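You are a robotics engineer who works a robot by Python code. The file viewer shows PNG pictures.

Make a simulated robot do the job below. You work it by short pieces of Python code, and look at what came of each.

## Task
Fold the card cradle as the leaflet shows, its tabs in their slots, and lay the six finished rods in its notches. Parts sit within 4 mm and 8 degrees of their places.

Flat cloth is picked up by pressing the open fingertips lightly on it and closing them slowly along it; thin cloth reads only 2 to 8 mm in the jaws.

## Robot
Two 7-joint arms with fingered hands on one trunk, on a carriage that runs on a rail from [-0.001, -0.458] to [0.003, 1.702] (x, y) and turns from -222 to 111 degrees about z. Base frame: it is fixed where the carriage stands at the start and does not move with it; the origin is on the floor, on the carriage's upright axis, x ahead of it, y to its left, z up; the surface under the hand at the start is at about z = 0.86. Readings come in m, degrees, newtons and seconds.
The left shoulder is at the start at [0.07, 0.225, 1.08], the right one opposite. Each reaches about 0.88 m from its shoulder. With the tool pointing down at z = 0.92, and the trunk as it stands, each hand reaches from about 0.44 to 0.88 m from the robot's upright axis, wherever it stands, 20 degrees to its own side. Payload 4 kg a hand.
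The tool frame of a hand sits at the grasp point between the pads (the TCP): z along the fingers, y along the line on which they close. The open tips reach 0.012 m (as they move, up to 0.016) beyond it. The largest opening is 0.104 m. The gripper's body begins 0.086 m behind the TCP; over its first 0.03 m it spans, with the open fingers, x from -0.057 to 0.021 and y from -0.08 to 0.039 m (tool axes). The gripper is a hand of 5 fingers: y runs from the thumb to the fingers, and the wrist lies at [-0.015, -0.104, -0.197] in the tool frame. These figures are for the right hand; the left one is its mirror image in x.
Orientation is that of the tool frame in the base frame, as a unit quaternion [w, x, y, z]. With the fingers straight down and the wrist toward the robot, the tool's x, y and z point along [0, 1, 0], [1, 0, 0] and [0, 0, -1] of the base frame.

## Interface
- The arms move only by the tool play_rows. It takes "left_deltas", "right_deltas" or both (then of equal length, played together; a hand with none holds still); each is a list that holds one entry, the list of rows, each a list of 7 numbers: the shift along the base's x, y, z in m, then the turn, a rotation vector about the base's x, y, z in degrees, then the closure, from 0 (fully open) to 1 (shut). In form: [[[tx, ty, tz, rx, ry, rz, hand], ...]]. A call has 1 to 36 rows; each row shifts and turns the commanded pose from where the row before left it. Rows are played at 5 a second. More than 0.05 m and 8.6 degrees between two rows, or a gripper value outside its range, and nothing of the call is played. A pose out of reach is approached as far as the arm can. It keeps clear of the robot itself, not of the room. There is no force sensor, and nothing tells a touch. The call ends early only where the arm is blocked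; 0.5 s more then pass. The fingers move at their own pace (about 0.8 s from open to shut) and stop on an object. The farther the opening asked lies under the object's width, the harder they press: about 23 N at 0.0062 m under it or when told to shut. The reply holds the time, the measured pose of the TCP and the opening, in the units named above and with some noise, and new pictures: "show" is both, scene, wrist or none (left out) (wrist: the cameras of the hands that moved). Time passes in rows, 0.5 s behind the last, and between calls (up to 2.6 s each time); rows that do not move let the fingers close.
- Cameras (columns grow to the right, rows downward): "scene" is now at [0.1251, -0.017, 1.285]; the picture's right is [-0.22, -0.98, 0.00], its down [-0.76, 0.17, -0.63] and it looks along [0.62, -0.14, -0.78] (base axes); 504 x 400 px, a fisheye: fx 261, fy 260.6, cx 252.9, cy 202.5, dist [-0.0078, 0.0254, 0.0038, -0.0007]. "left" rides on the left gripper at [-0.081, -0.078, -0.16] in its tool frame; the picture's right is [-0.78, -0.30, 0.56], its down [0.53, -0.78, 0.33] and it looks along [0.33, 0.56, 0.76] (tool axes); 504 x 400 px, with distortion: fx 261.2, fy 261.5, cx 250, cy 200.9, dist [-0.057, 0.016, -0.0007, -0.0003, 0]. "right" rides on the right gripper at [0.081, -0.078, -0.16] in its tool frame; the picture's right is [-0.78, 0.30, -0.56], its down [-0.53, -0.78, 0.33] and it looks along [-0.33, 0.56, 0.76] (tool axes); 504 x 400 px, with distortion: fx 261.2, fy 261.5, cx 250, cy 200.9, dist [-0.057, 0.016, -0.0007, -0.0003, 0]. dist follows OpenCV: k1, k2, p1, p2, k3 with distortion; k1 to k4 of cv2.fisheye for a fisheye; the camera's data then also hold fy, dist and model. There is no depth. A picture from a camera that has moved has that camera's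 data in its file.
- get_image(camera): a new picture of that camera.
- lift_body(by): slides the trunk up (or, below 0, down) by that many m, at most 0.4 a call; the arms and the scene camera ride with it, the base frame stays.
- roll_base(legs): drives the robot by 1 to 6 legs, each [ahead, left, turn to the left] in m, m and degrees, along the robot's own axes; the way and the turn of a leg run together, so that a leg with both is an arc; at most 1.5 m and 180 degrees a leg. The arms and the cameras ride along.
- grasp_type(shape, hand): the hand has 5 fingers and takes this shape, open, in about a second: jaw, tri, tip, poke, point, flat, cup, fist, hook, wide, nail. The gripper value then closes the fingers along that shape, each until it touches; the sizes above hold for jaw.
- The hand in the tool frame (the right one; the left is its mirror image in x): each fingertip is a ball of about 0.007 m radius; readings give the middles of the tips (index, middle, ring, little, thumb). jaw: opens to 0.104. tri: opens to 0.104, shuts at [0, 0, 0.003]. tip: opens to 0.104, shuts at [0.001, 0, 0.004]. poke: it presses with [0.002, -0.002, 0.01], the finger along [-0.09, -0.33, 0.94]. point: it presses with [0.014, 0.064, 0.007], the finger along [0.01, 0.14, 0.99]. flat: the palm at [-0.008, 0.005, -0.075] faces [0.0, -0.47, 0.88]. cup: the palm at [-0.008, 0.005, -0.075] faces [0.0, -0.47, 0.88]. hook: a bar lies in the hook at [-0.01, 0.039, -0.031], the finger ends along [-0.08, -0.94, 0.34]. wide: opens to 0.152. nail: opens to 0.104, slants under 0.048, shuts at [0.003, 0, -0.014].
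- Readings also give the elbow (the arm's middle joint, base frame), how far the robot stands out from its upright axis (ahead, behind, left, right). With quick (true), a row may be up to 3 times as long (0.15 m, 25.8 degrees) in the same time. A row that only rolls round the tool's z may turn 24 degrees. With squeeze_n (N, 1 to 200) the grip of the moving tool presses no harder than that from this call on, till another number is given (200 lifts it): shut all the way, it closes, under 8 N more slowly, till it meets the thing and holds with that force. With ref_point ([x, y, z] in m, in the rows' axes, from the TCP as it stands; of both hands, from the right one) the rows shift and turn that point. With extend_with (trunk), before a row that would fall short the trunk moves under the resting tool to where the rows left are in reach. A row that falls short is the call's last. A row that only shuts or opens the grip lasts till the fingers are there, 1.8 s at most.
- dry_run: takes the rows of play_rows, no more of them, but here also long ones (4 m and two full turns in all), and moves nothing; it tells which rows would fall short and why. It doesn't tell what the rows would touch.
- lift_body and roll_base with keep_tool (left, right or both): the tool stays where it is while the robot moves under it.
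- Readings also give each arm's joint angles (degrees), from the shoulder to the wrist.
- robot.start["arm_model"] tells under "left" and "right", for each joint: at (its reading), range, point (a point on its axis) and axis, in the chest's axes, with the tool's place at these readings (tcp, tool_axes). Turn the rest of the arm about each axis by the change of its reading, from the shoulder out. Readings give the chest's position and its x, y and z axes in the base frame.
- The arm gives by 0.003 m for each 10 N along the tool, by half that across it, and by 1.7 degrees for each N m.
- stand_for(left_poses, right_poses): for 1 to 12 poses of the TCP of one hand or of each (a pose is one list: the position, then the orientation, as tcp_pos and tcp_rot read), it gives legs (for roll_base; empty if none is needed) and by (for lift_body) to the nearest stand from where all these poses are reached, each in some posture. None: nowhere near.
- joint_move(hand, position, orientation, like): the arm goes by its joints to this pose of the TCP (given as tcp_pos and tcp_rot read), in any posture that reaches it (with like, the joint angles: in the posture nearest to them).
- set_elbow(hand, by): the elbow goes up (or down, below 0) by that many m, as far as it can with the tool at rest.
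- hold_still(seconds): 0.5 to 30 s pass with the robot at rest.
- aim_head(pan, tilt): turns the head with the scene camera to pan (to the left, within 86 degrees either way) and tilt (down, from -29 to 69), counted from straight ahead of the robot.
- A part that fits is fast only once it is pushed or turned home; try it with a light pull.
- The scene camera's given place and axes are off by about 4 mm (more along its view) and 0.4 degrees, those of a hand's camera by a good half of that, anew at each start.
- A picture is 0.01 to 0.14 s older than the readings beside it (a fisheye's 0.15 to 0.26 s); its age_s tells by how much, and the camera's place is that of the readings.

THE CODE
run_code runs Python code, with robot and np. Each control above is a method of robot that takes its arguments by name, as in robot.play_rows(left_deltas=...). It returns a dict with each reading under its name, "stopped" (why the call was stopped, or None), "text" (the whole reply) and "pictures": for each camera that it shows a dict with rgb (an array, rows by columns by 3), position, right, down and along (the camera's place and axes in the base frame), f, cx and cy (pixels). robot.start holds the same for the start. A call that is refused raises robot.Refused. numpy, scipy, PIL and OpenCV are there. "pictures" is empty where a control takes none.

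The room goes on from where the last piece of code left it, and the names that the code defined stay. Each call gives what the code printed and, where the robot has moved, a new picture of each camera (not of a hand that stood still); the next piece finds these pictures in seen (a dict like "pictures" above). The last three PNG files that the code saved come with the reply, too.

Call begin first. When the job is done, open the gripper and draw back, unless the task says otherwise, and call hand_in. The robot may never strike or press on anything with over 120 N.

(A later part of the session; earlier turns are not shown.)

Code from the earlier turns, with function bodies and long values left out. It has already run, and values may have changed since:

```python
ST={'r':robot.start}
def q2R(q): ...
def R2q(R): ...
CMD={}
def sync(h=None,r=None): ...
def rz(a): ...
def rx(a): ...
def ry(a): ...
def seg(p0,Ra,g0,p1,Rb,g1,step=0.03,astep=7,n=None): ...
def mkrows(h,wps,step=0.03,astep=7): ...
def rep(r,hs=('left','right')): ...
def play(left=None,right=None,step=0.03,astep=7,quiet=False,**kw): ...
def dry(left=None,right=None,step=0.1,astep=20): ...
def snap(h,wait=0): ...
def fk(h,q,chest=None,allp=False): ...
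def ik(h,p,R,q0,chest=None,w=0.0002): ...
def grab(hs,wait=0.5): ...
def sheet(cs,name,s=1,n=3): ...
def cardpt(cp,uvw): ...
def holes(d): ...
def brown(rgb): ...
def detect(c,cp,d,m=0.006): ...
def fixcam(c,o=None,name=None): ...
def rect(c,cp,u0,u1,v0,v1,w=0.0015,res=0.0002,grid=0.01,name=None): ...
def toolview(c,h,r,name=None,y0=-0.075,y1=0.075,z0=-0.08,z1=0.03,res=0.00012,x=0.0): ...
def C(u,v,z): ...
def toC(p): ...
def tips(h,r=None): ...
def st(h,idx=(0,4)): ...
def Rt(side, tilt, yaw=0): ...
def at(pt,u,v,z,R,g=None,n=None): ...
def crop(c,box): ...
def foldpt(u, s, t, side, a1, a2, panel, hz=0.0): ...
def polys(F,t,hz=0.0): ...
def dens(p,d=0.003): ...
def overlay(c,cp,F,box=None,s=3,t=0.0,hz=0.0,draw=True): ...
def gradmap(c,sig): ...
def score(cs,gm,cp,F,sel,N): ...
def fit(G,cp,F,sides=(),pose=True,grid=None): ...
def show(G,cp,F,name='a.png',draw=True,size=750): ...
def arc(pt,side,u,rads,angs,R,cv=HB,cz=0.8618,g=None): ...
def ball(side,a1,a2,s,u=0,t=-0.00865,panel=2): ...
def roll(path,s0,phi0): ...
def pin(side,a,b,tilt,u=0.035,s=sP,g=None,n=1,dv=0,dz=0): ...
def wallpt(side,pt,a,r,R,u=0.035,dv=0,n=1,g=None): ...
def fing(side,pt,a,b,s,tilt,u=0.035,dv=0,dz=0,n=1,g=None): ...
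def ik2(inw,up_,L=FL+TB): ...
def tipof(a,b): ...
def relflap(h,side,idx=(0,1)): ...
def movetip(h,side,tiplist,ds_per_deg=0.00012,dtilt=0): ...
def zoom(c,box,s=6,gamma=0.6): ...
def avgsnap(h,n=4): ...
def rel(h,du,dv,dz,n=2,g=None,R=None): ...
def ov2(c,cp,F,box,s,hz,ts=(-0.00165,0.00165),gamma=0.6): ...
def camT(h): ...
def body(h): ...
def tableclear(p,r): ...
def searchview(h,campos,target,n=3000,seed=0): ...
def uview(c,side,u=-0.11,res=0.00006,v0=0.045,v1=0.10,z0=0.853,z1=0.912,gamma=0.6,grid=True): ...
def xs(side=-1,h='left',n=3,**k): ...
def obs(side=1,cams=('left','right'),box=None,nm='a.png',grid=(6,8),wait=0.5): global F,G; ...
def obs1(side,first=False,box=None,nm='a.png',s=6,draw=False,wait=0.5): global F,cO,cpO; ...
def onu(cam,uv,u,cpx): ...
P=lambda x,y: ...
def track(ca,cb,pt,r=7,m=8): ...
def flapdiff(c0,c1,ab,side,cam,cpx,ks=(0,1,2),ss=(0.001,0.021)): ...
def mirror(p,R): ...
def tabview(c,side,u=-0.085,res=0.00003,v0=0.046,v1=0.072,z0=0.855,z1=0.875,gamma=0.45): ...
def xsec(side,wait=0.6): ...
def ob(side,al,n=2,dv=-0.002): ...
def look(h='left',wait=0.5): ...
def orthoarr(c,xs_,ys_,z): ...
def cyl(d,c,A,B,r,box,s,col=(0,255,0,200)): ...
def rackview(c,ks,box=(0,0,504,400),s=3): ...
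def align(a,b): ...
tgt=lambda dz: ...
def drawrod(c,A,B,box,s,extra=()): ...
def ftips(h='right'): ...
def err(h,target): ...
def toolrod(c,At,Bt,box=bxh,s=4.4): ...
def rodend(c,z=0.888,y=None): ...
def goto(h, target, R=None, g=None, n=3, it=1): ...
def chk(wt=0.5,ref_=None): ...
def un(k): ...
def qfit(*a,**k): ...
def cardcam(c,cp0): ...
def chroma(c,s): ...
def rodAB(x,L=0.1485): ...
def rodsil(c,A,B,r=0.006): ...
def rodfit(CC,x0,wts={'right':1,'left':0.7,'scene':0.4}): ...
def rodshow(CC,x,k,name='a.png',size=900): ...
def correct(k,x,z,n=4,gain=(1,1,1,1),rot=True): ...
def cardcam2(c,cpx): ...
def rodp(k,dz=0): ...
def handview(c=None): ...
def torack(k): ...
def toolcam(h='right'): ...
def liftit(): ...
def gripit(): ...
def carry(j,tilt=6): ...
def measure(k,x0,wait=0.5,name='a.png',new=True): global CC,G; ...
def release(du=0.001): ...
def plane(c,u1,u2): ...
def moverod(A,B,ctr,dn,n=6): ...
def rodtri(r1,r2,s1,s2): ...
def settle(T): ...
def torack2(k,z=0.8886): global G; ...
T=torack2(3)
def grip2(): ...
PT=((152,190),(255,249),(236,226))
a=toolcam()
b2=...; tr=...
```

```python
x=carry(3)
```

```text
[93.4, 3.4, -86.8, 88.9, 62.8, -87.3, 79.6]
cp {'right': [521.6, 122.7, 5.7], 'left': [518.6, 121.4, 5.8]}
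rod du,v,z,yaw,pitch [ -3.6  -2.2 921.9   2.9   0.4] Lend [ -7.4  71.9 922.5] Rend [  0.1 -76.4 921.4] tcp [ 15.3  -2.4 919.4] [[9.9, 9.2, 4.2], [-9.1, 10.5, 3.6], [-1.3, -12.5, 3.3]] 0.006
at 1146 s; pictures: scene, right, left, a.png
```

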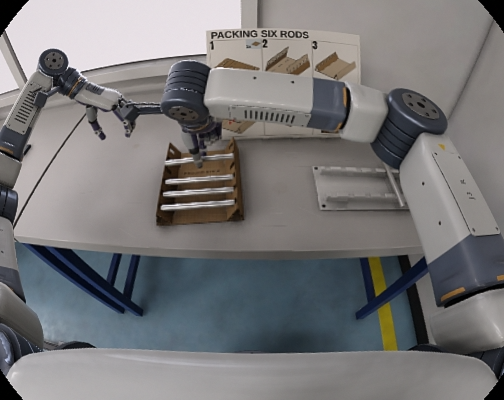

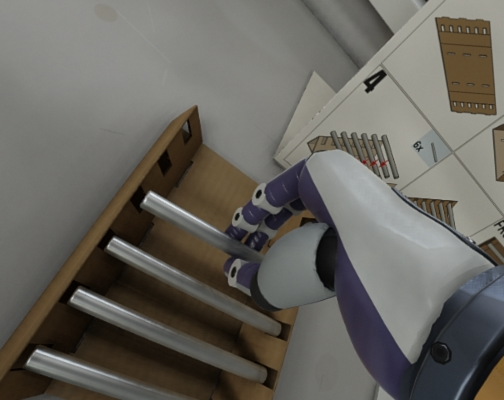

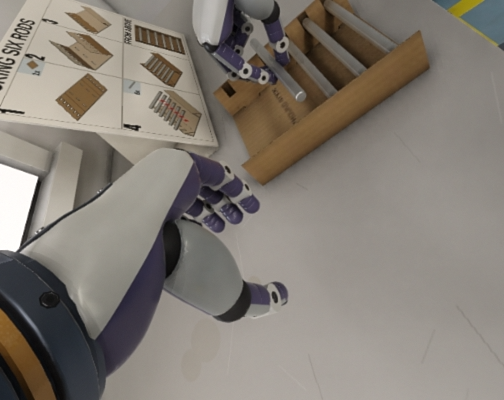

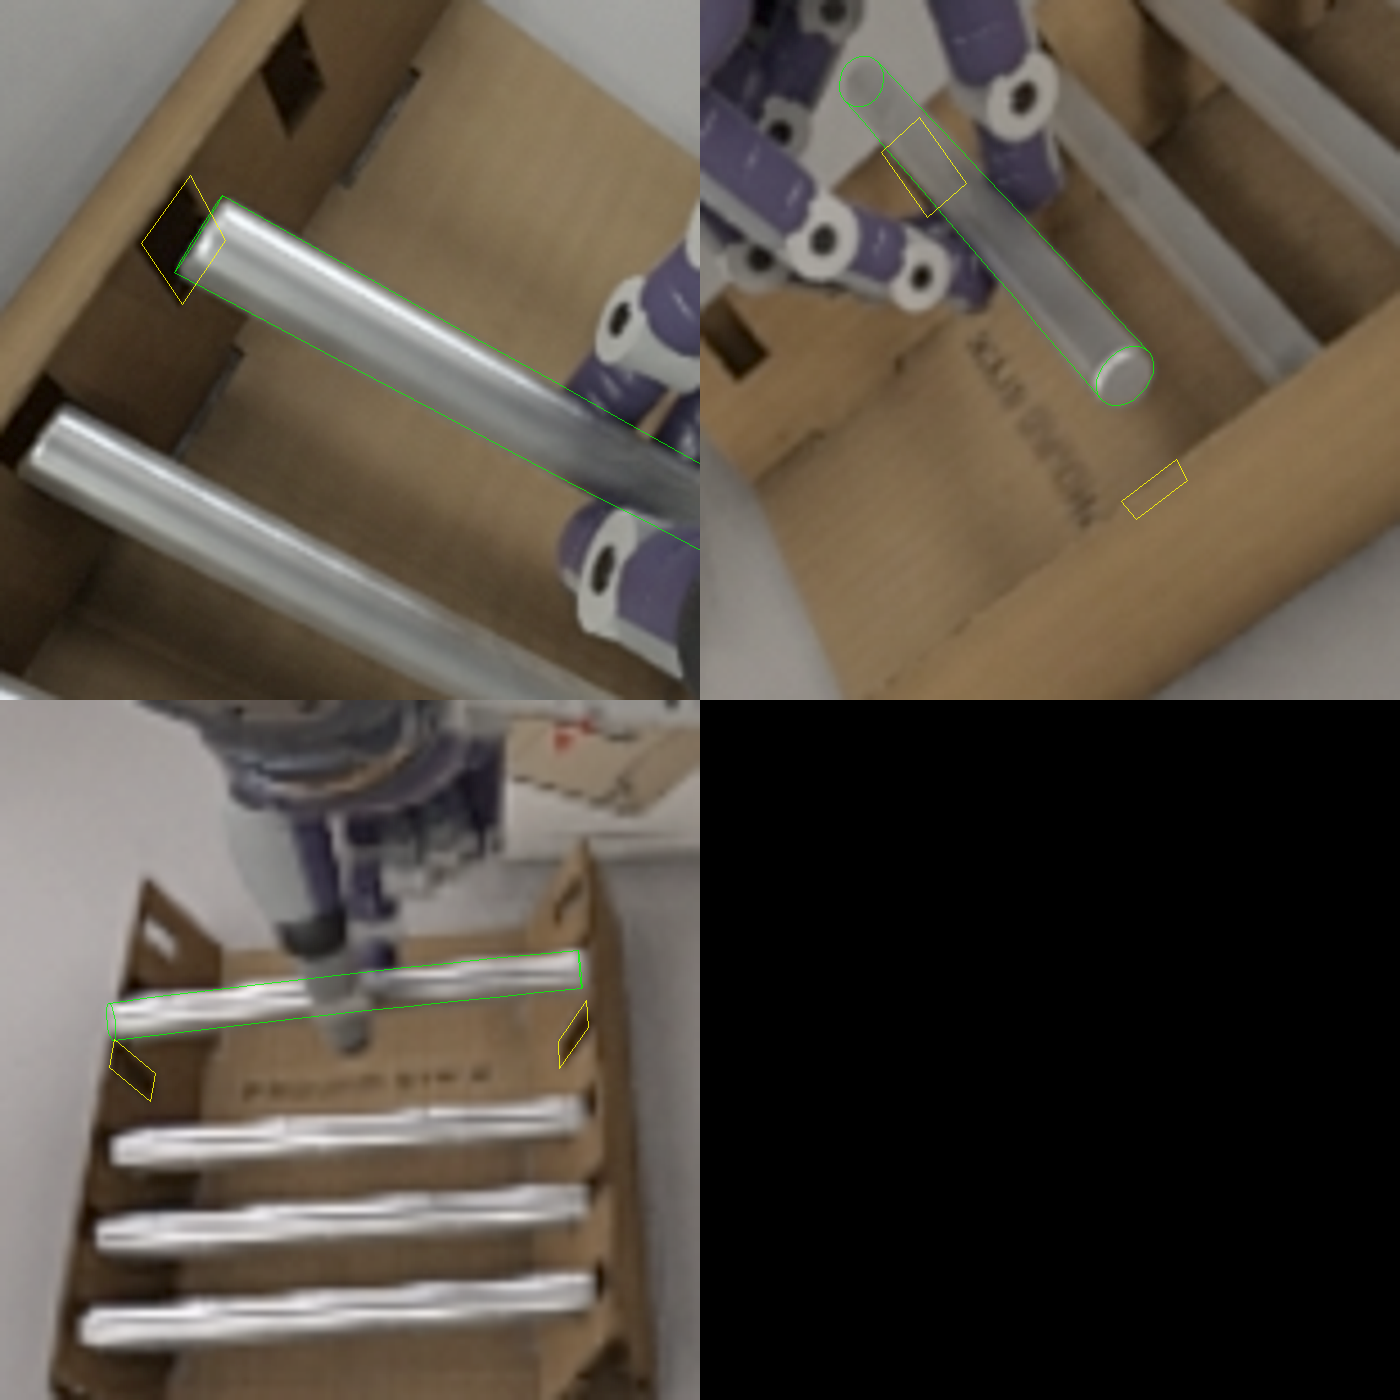

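```python
x0=correct(3,x,0.906,gain=(1,1,1,0.0)); x=measure(3,x0)
```

```text
cp {'right': [521.2, 122.9, 5.8], 'left': [518.6, 121.6, 5.9]}
rod du,v,z,yaw,pitch [ -1.8  -0.6 906.8  -0.    1.8] Lend [ -1.7  73.6 909. ] Rend [ -1.8 -74.8 904.5] tcp [ 17.8  -0.3 904.2] [[9.9, 9.2, 4.2], [-9.1, 10.5, 3.6], [-1.3, -12.5, 3.3]] 0.006
at 1147 s; pictures: scene, right, a.png
```

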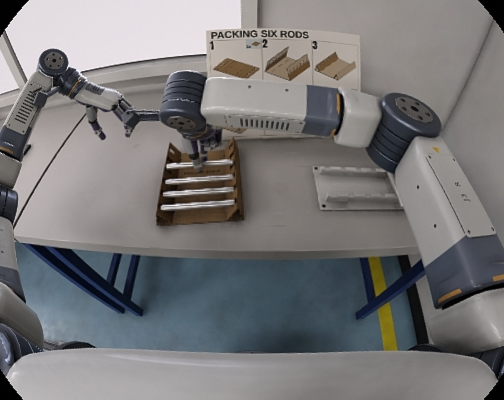

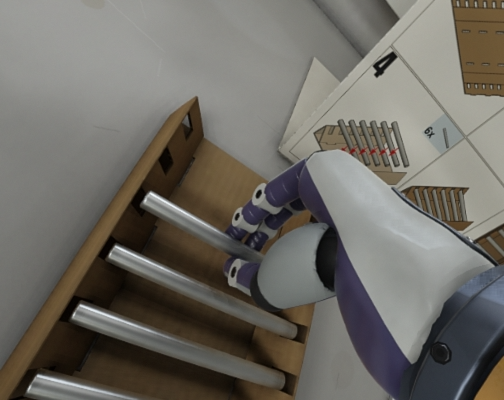

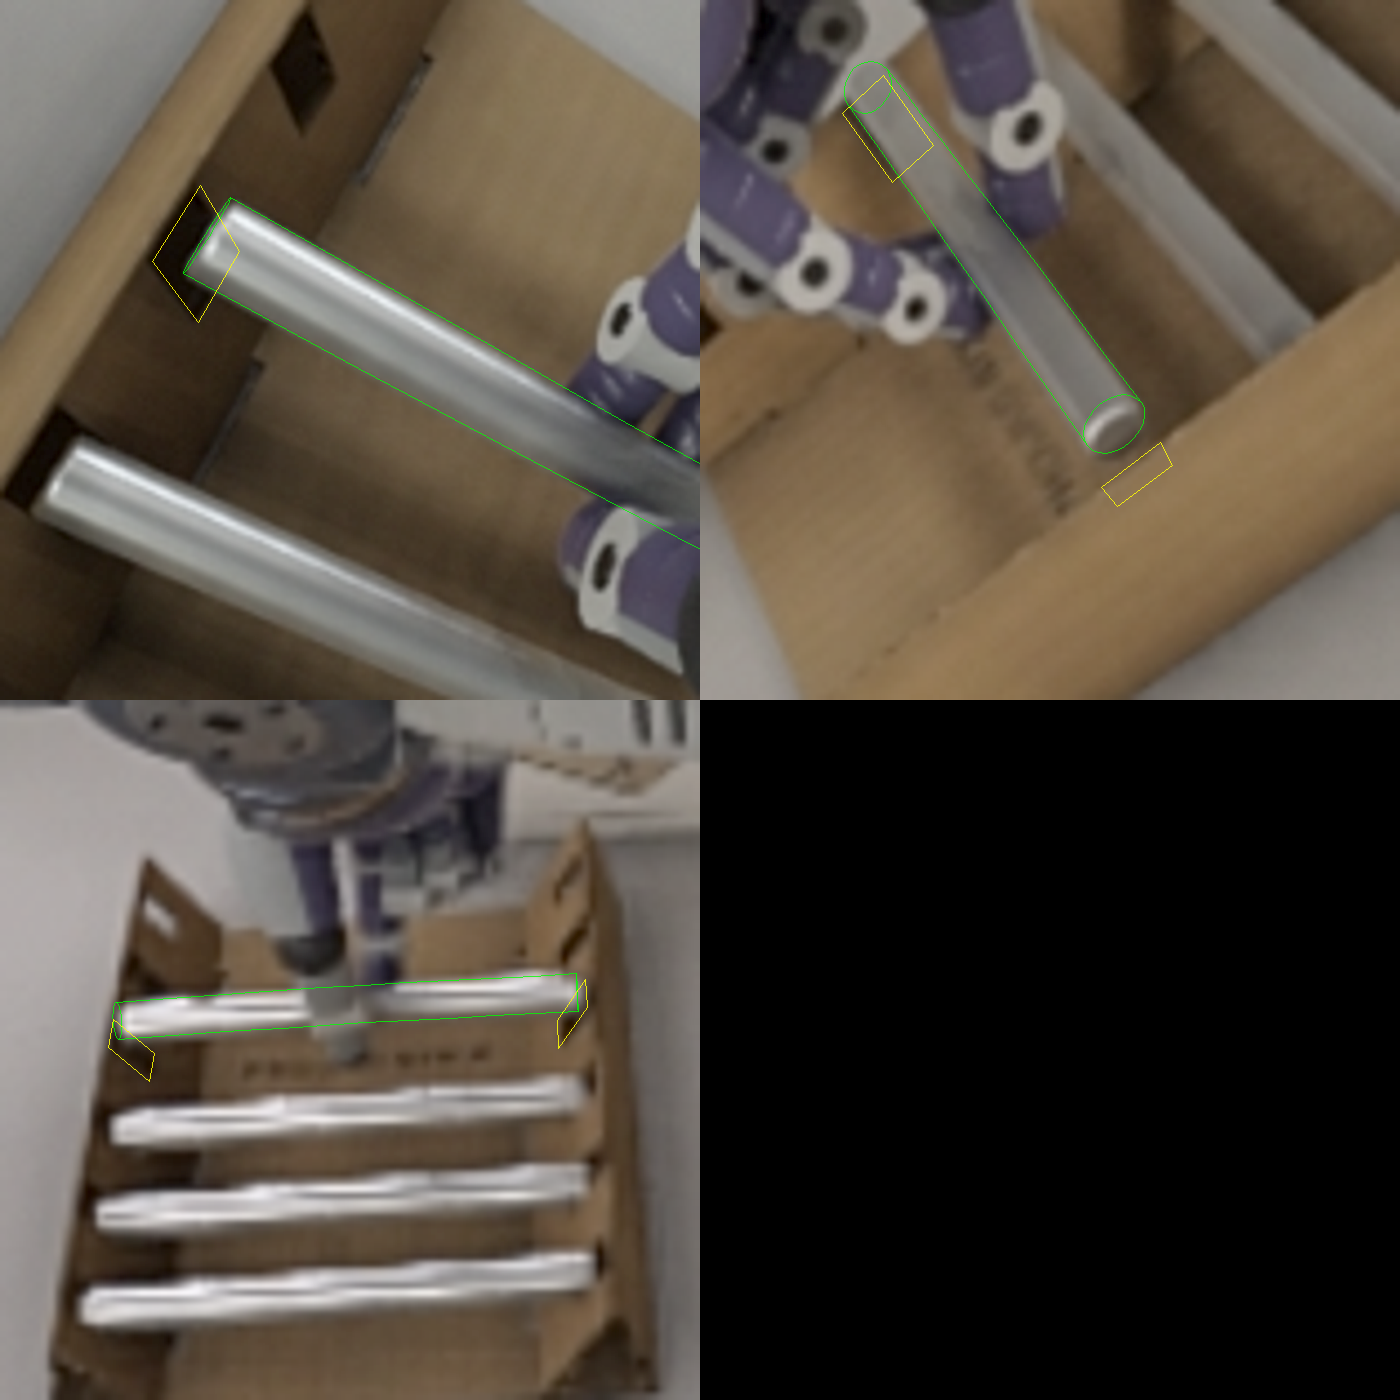

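```python
x0=correct(3,x,0.893,n=6,gain=(0.7,0.8,0.5,0)); x=measure(3,x0)
```

```text
cp {'right': [521.6, 121.5, 5.8], 'left': [518.6, 121.5, 5.9]}
rod du,v,z,yaw,pitch [ -1.3   0.1 893.7   0.2   0.3] Lend [ -1.6  74.3 894.1] Rend [ -1.  -74.2 893.4] tcp [ 16.9   1.1 890.5] [[9.9, 9.2, 4.2], [-9.1, 10.5, 3.6], [-1.3, -12.5, 3.3]] 0.006
at 1149 s; pictures: scene, right, a.png
```

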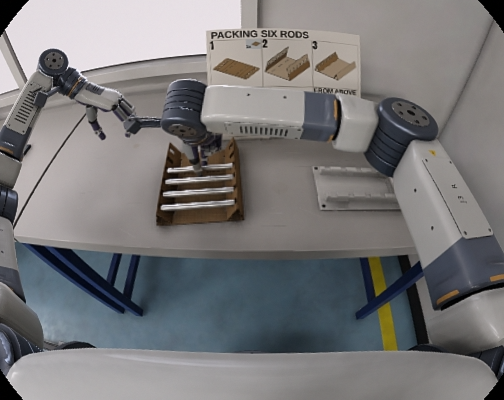

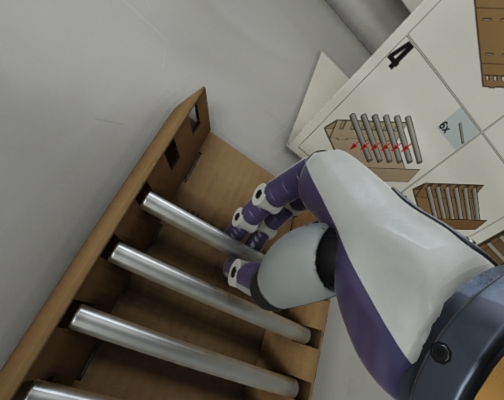

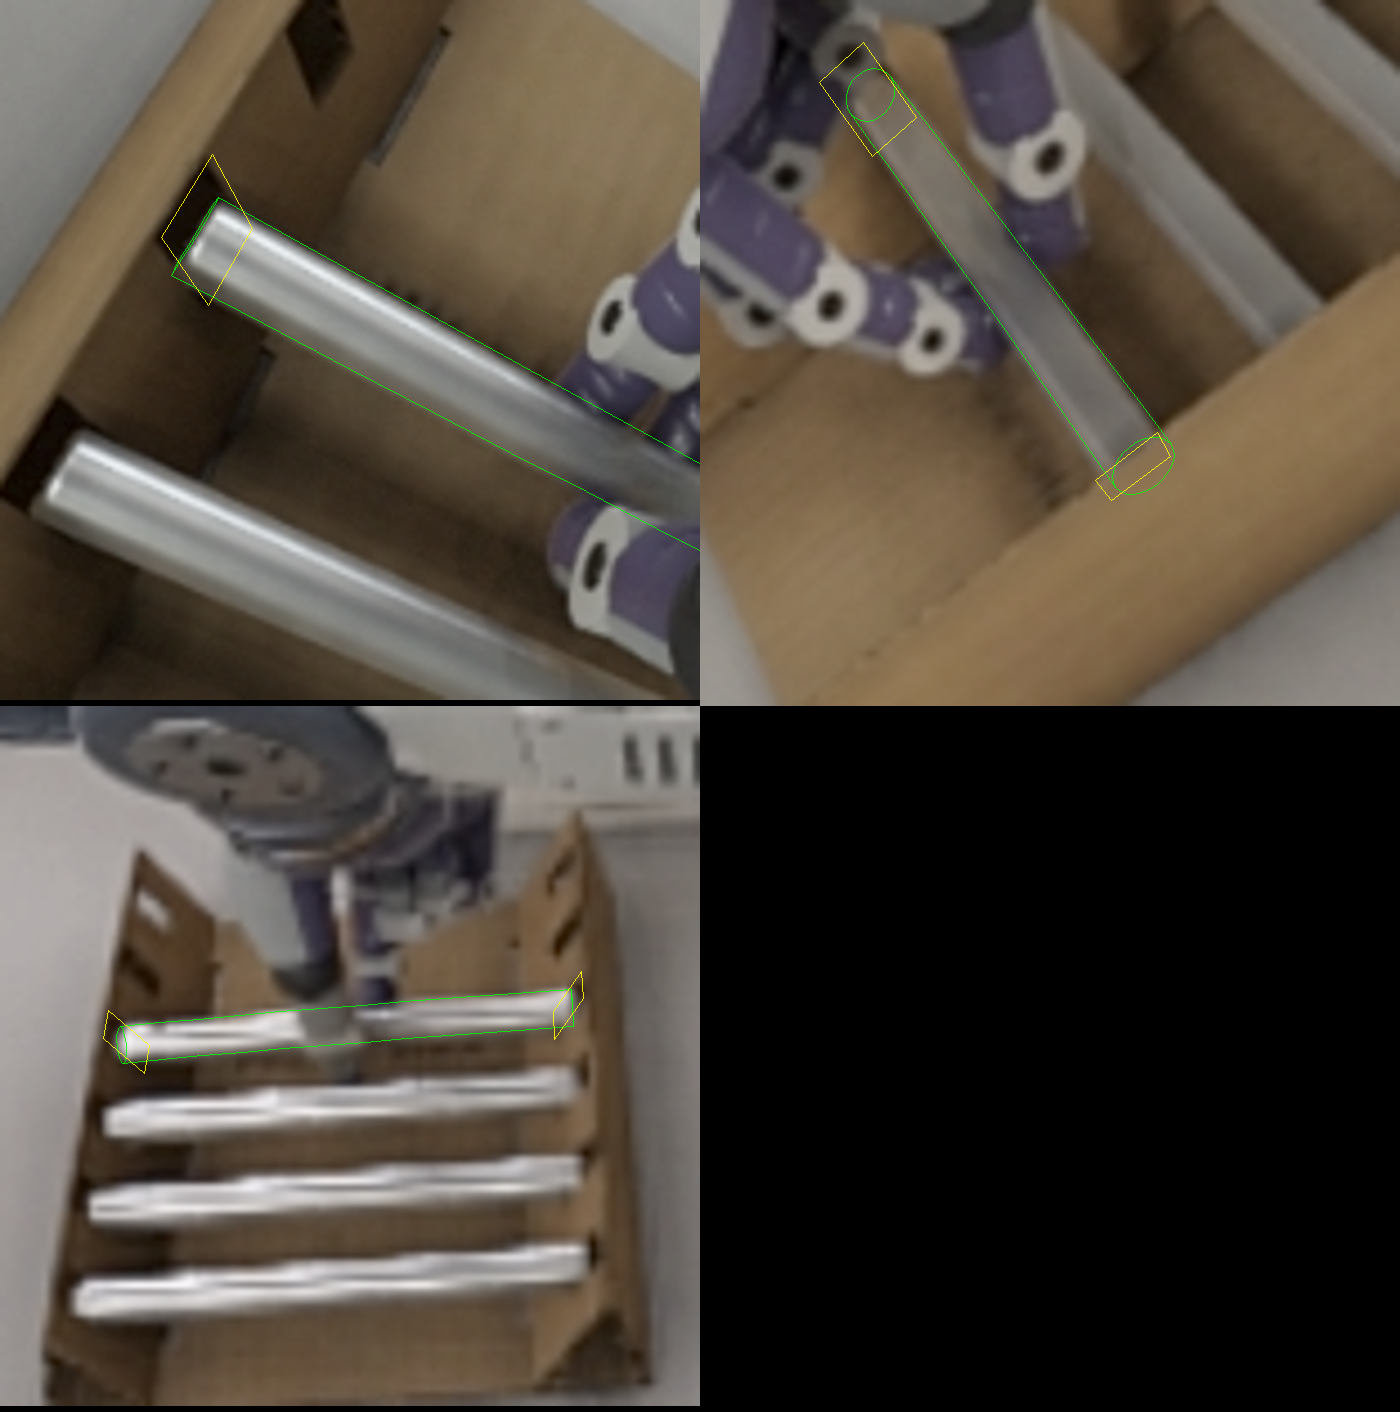

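```python
release(); x=measure(3,[un(3)*1000,0,891,0,0])
```

```text
cp {'right': [521.4, 122.7, 5.8], 'left': [518.7, 121.7, 5.9]}
rod du,v,z,yaw,pitch [ -0.8  -0.3 893.7   0.2   1.6] Lend [ -1.   73.9 895.8] Rend [ -0.6 -74.5 891.6] tcp [ 18.7  -1.1 952.4] [[8.7, 18.6, 4.0], [-7.9, 18.5, 4.0], [0.2, -18.1, 2.4]] 0.0198
at 1154 s; pictures: scene, right, a.png
```

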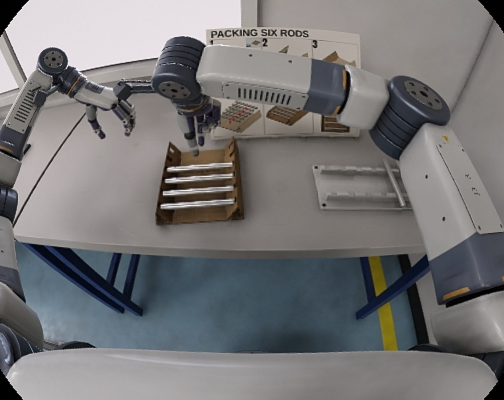

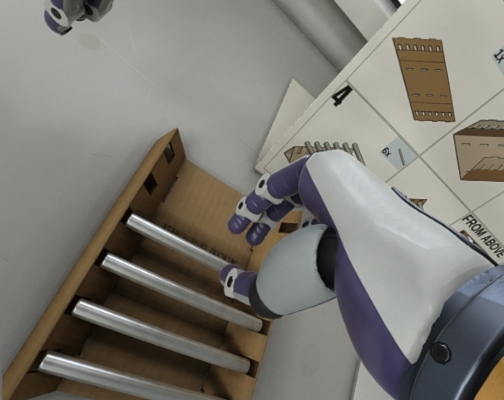

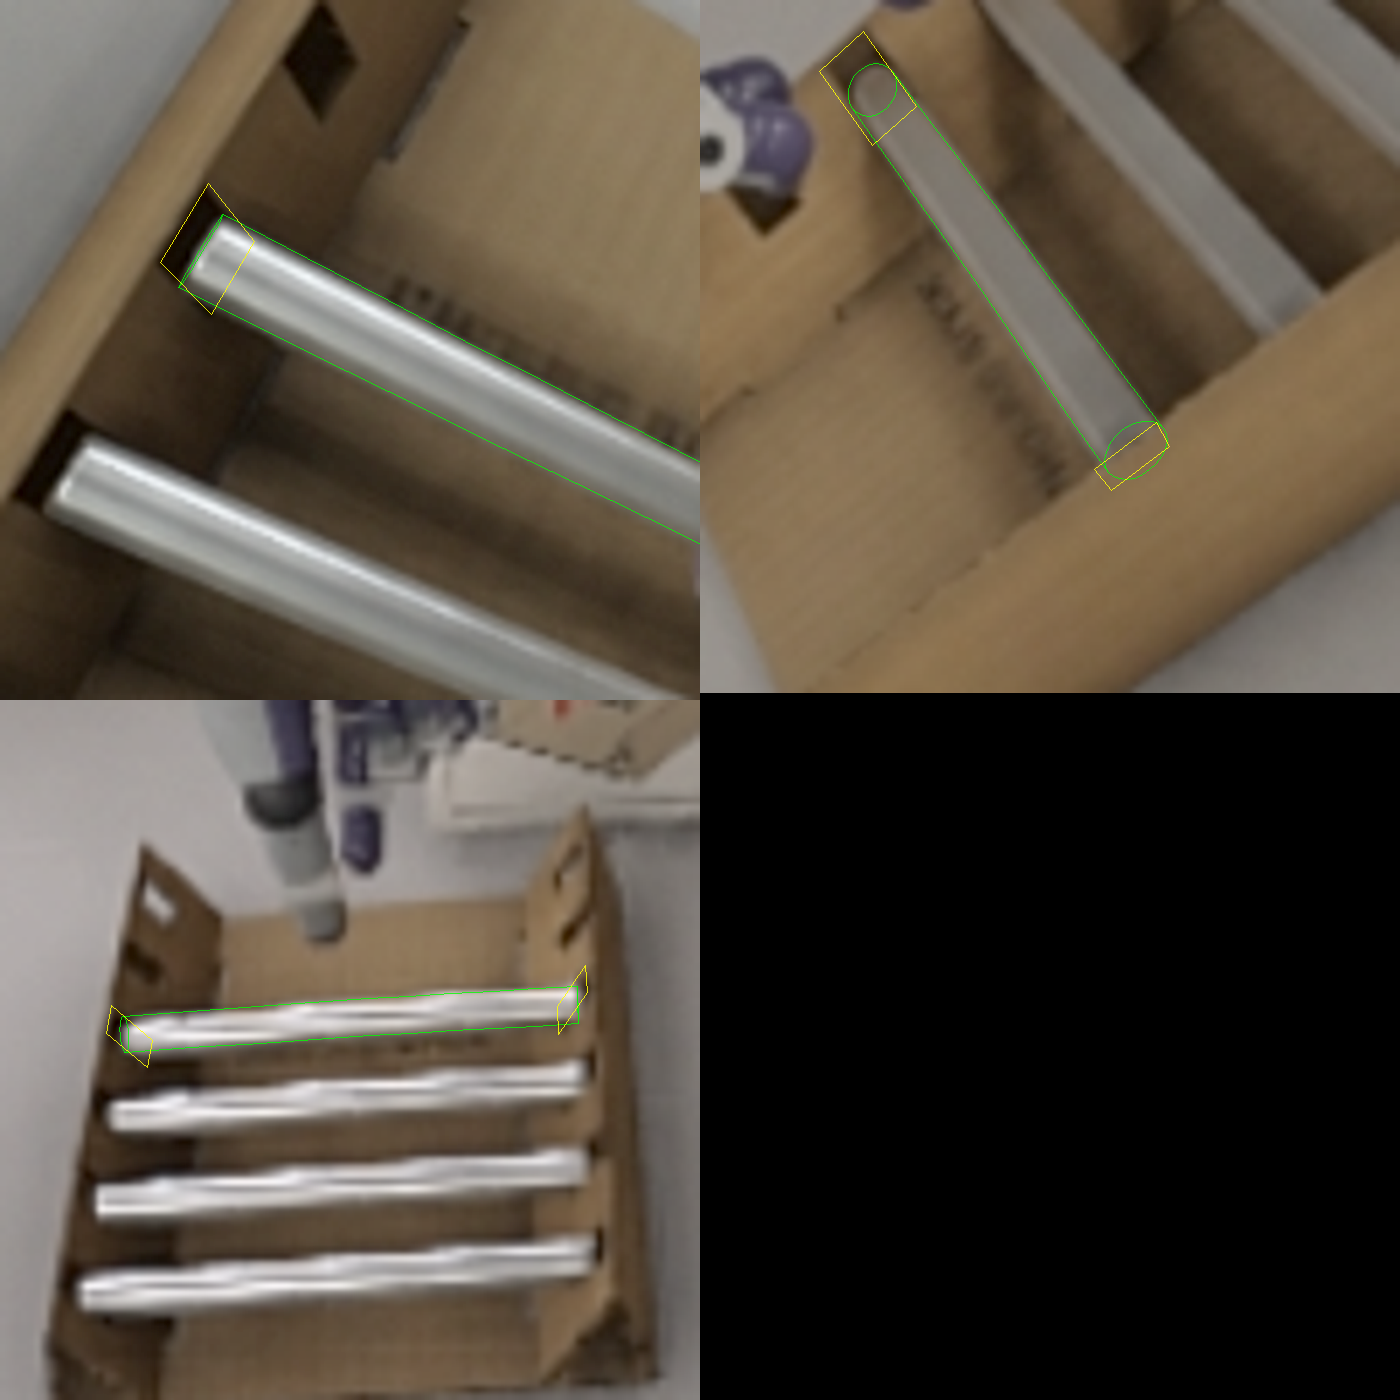

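```python
T=torack2(4,z=0.8882)
```

```text
err [[-1.5, -0.9, -1.8], [-1.4, -1.0, -1.8], [-1.4, -1.1, -1.8]] [74.2, 66.7, -68.7, 88.5, 118.4, -83.4, -69.8]
[[ 0.4994 -0.3117  0.8825]
 [ 0.516  -0.3118  0.8825]
 [ 0.5334 -0.3367  0.9421]
 [ 0.5437 -0.3377  0.9481]
 [ 0.5079 -0.3484  0.8841]]
at 1163 s; pictures: scene, right, b.png
```

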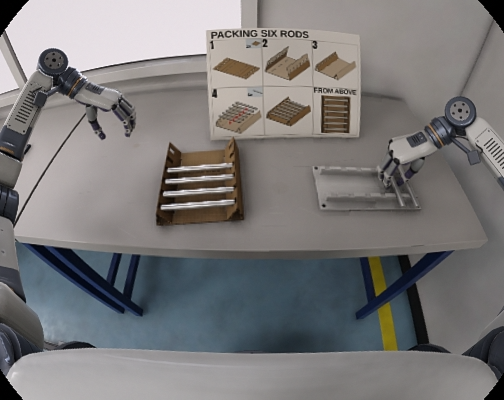

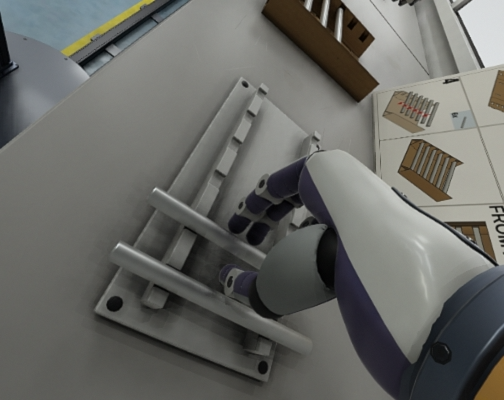

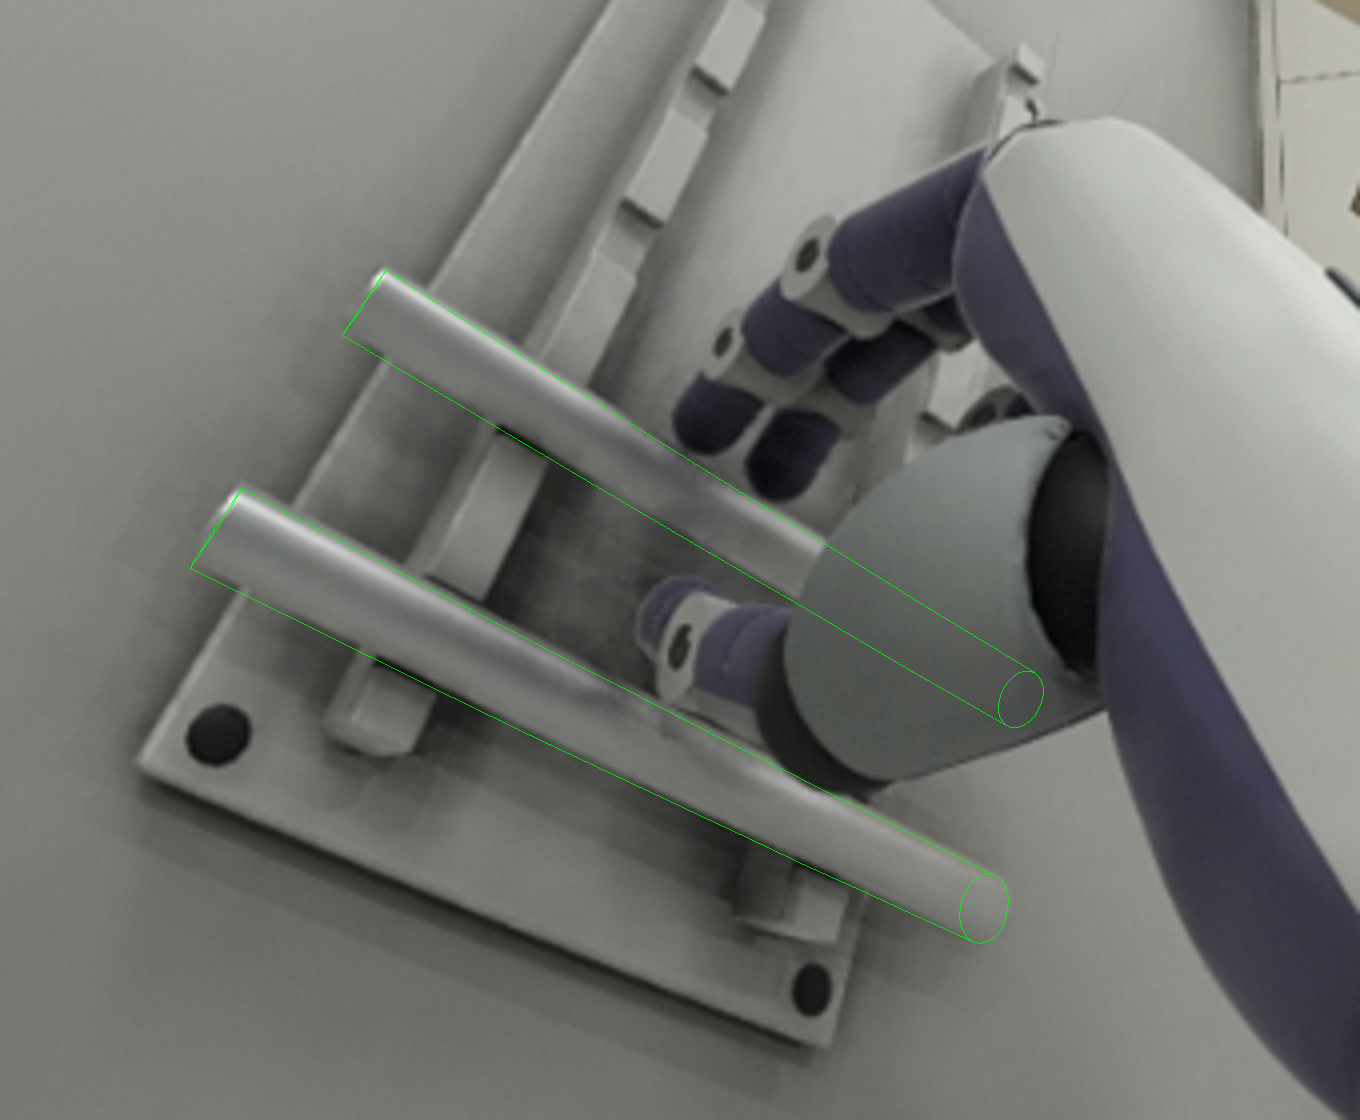

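```python
def trim(T,gain=0.8,it=3):
    for i in range(it):
        e=err('right',T)
        if abs(e[2])<0.0006 and abs(e[1])<0.0011 and abs(e[0])<0.0013: break
        play(right=[(CMD['right']['p']-e*gain,None,None,2)],quiet=True); ST['r']=robot.hold_still(seconds=0.5); print((err('right',T)*1000).round(1))
trim(T)
G=grab(['right'],0.5); rackview(fixcam(G['right']),range(4,6),box=(60,120,400,400),s=4).save('b.png'); print(tips('right'))
```

```text
[-0.1  0.9 -1. ]
[ 1.6  0.1 -0.4]
[-0.9 -0.5  1.6]
[[ 0.4999 -0.311   0.8858]
 [ 0.5165 -0.3111  0.8858]
 [ 0.5339 -0.336   0.9454]
 [ 0.5442 -0.337   0.9514]
 [ 0.5084 -0.3477  0.8874]]
at 1167 s; pictures: scene, right, b.png
```

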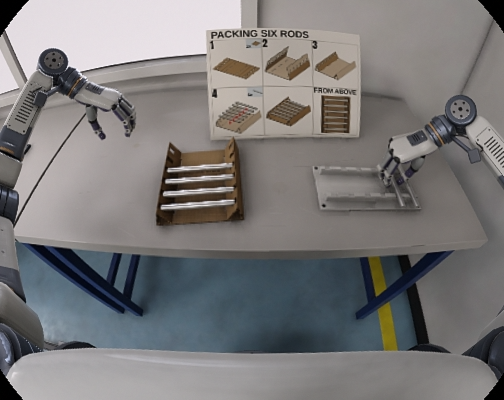

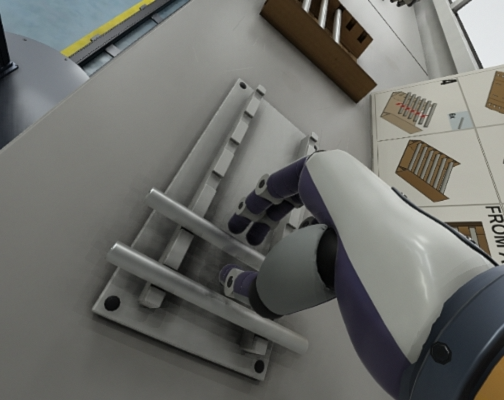

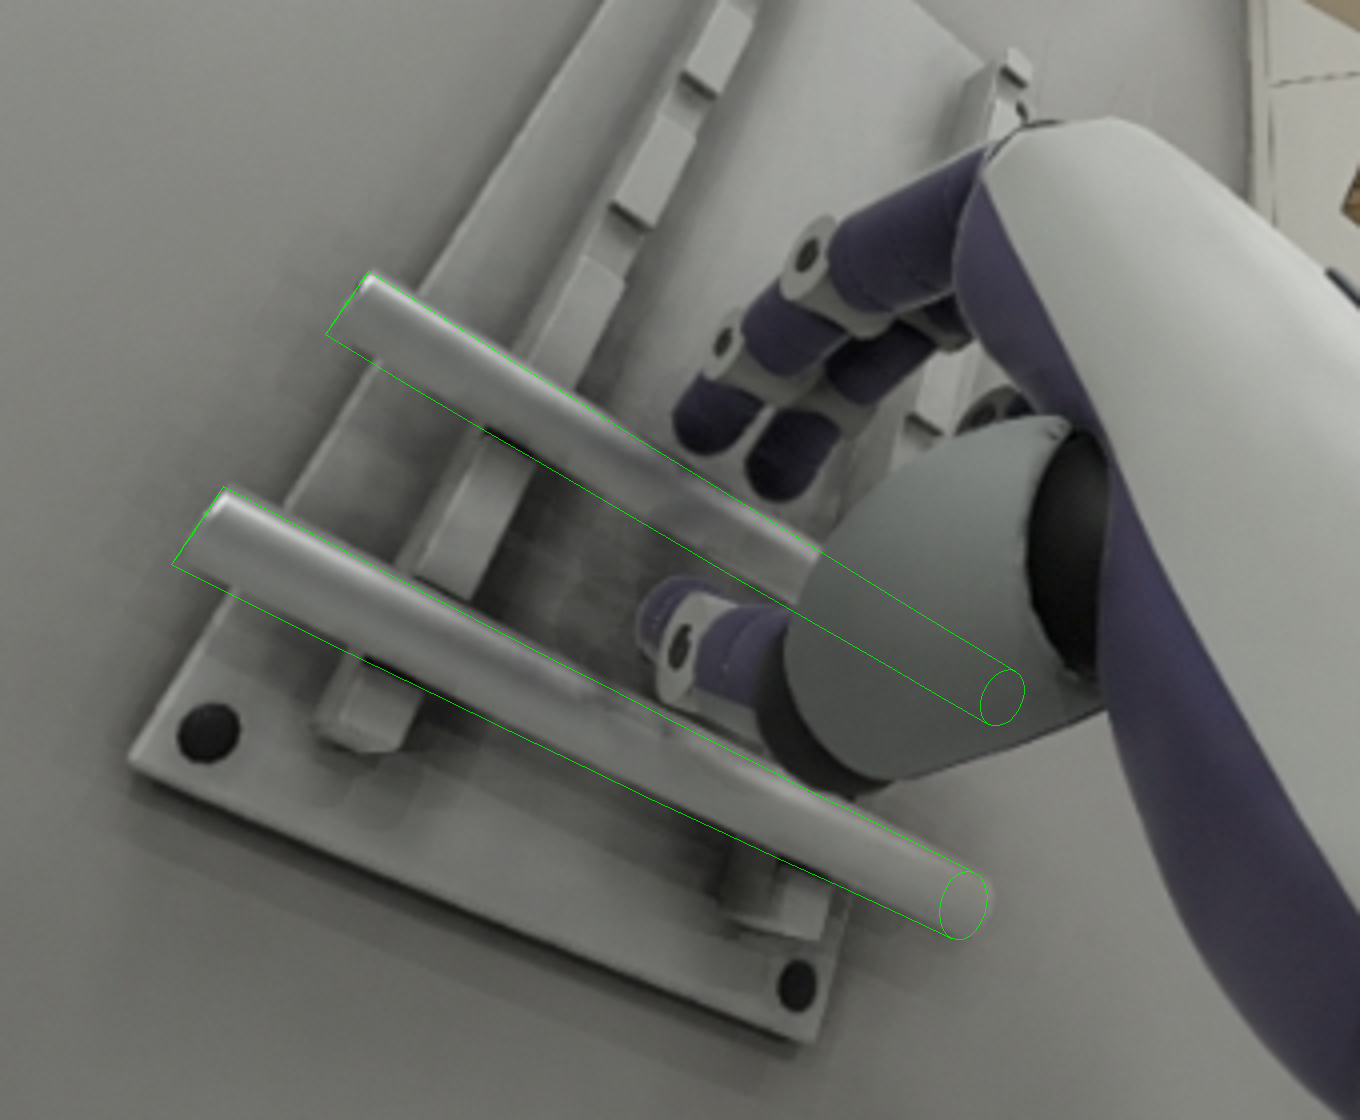

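```python
for i in range(4):
    e=err('right',T)
    if abs(e[2])<0.0007: break
    play(right=[(CMD['right']['p']-[0,0,e[2]*0.6],None,None,2)],quiet=True); ST['r']=robot.hold_still(seconds=0.5); print((err('right',T)*1000).round(1))
G=grab(['right'],0.5); rackview(fixcam(G['right']),range(4,6),box=(60,120,400,400),s=4).save('b.png'); print(tips('right'))
```

```text
[-2.  -0.6  0.4]
[[ 0.4988 -0.3113  0.8846]
 [ 0.5154 -0.3114  0.8846]
 [ 0.5328 -0.3363  0.9442]
 [ 0.5431 -0.3373  0.9502]
 [ 0.5073 -0.348   0.8862]]
at 1168 s; pictures: scene, b.png
```

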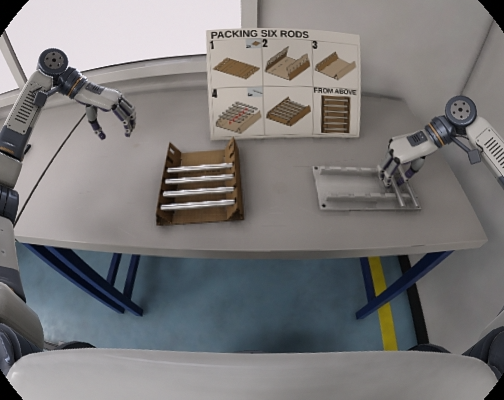

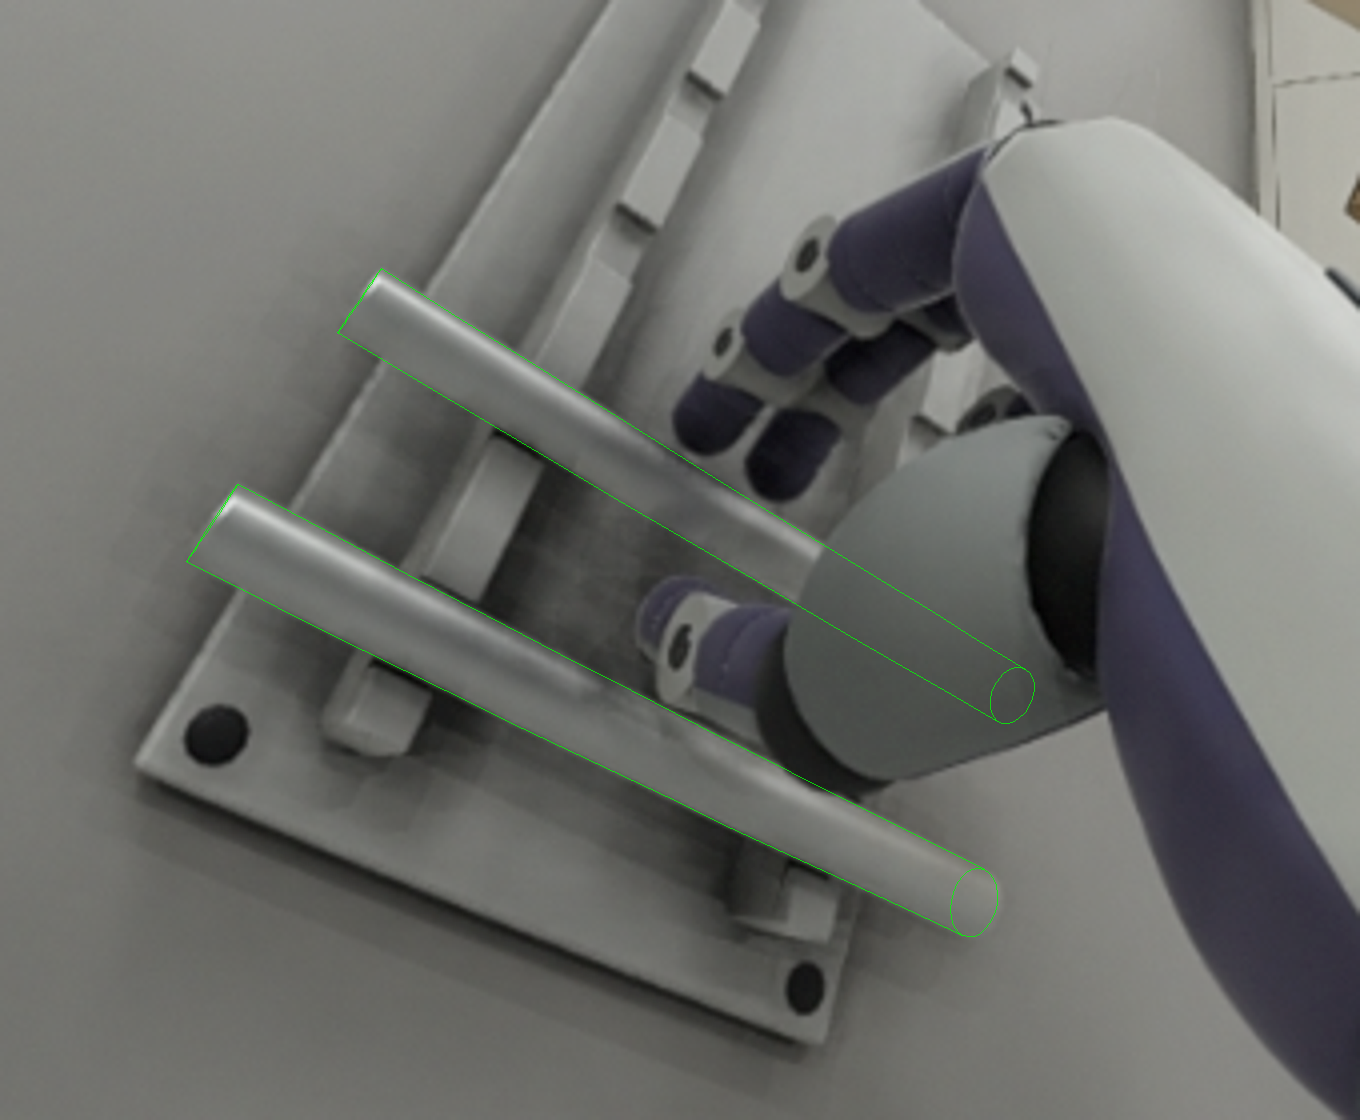

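```python
grip2()
```

```text
shut [[9.2, 8.7, 3.9], [-8.3, 9.3, 4.3], [-0.3, -13.2, 2.8]] 0.008 [0.5076, -0.3297, 0.8882]
[[9.2, 8.7, 3.9], [-8.3, 9.3, 4.3], [-0.3, -13.2, 2.8]] 0.0076 [[-0.625, 2.0], [0.0, 0.125], [0.0, 0.5]]
[[9.2, 8.7, 3.9], [-8.3, 9.3, 4.3], [-1.1, -13.1, 2.1]] 0.0068 [[0.0, 0.0], [0.0, 0.0], [0.0, 0.0]] [[-0.875, 1.75], [0.0, 0.25], [0.125, 0.375]]
at 1181 s; pictures: scene, right, a.png
```

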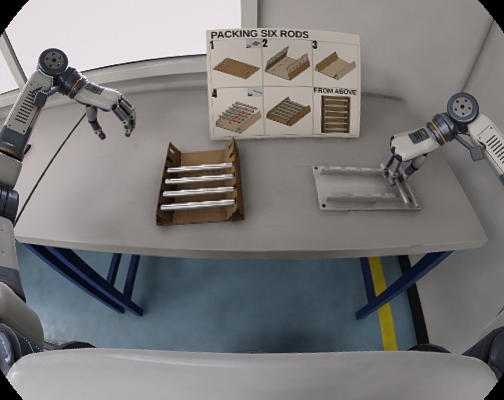

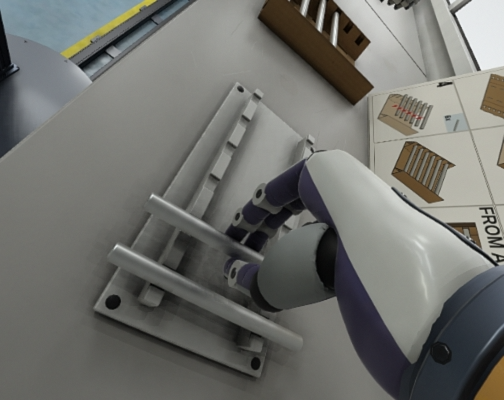

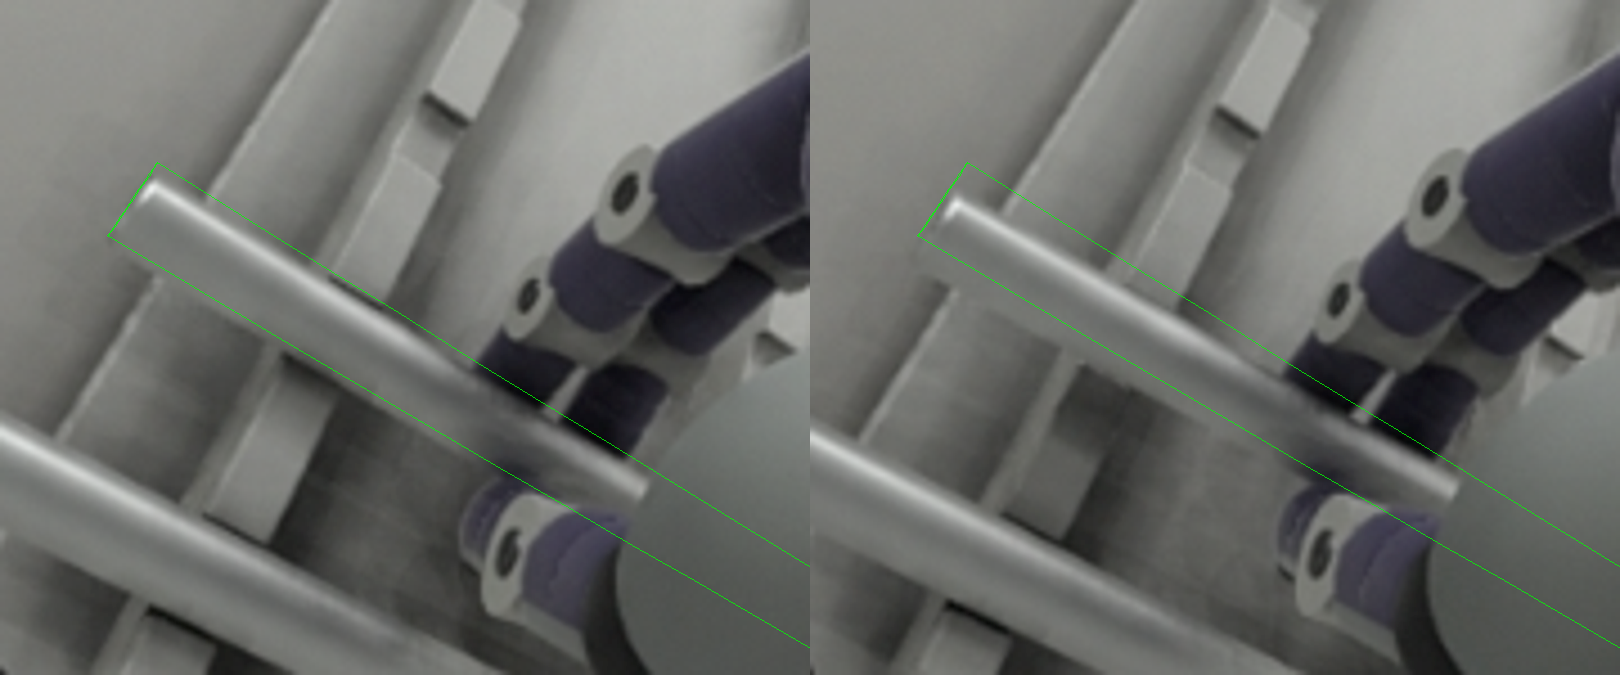

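```python
PT=((153,194),(255,249),(236,226)); a=toolcam()
for i in range(7):
    ST['r']=robot.hold_still(seconds=1.5); b2=toolcam(); tr=[track(a,b2,pt,r=5,m=9).tolist() for pt in PT]; print(ftips(),ST['r']['right_gripper_width'],tr)
    if np.abs(tr).max()>3.5 or ST['r']['right_gripper_width']<0.0052: break
sheet([handview(a),handview(b2)],'a.png',n=2)
```

```text
[[9.2, 8.7, 3.9], [-8.3, 9.3, 4.3], [-0.5, -12.5, 2.7]] 0.0066 [[0.625, -1.875], [-0.125, 0.125], [0.0, 0.0]]
[[9.2, 8.7, 3.9], [-8.3, 9.3, 4.3], [-0.5, -12.5, 2.7]] 0.0066 [[0.625, -1.875], [-0.125, 0.125], [0.0, 0.0]]
[[9.2, 8.7, 3.9], [-8.3, 9.3, 4.3], [-1.8, -12.8, 3.4]] 0.0073 [[-0.125, 0.25], [0.25, -0.5], [0.0, 0.0]]
[[9.2, 8.7, 3.9], [-8.3, 9.3, 4.3], [0.2, -13.5, 3.5]] 0.0068 [[0.375, -1.375], [0.0, -0.125], [0.0, 0.0]]
[[9.2, 8.7, 3.9], [-8.3, 9.3, 4.3], [0.2, -13.5, 3.5]] 0.0068 [[0.375, -1.375], [0.0, -0.125], [0.0, 0.0]]
[[9.2, 8.7, 3.9], [-8.3, 9.3, 4.3], [0.2, -13.5, 3.5]] 0.0068 [[0.375, -1.375], [0.0, -0.125], [0.0, 0.0]]
[[9.2, 8.7, 3.9], [-8.3, 9.3, 4.3], [0.2, -13.5, 3.5]] 0.0068 [[0.375, -1.375], [0.0, -0.125], [0.0, -0.125]]
at 1192 s; pictures: scene, a.png
```

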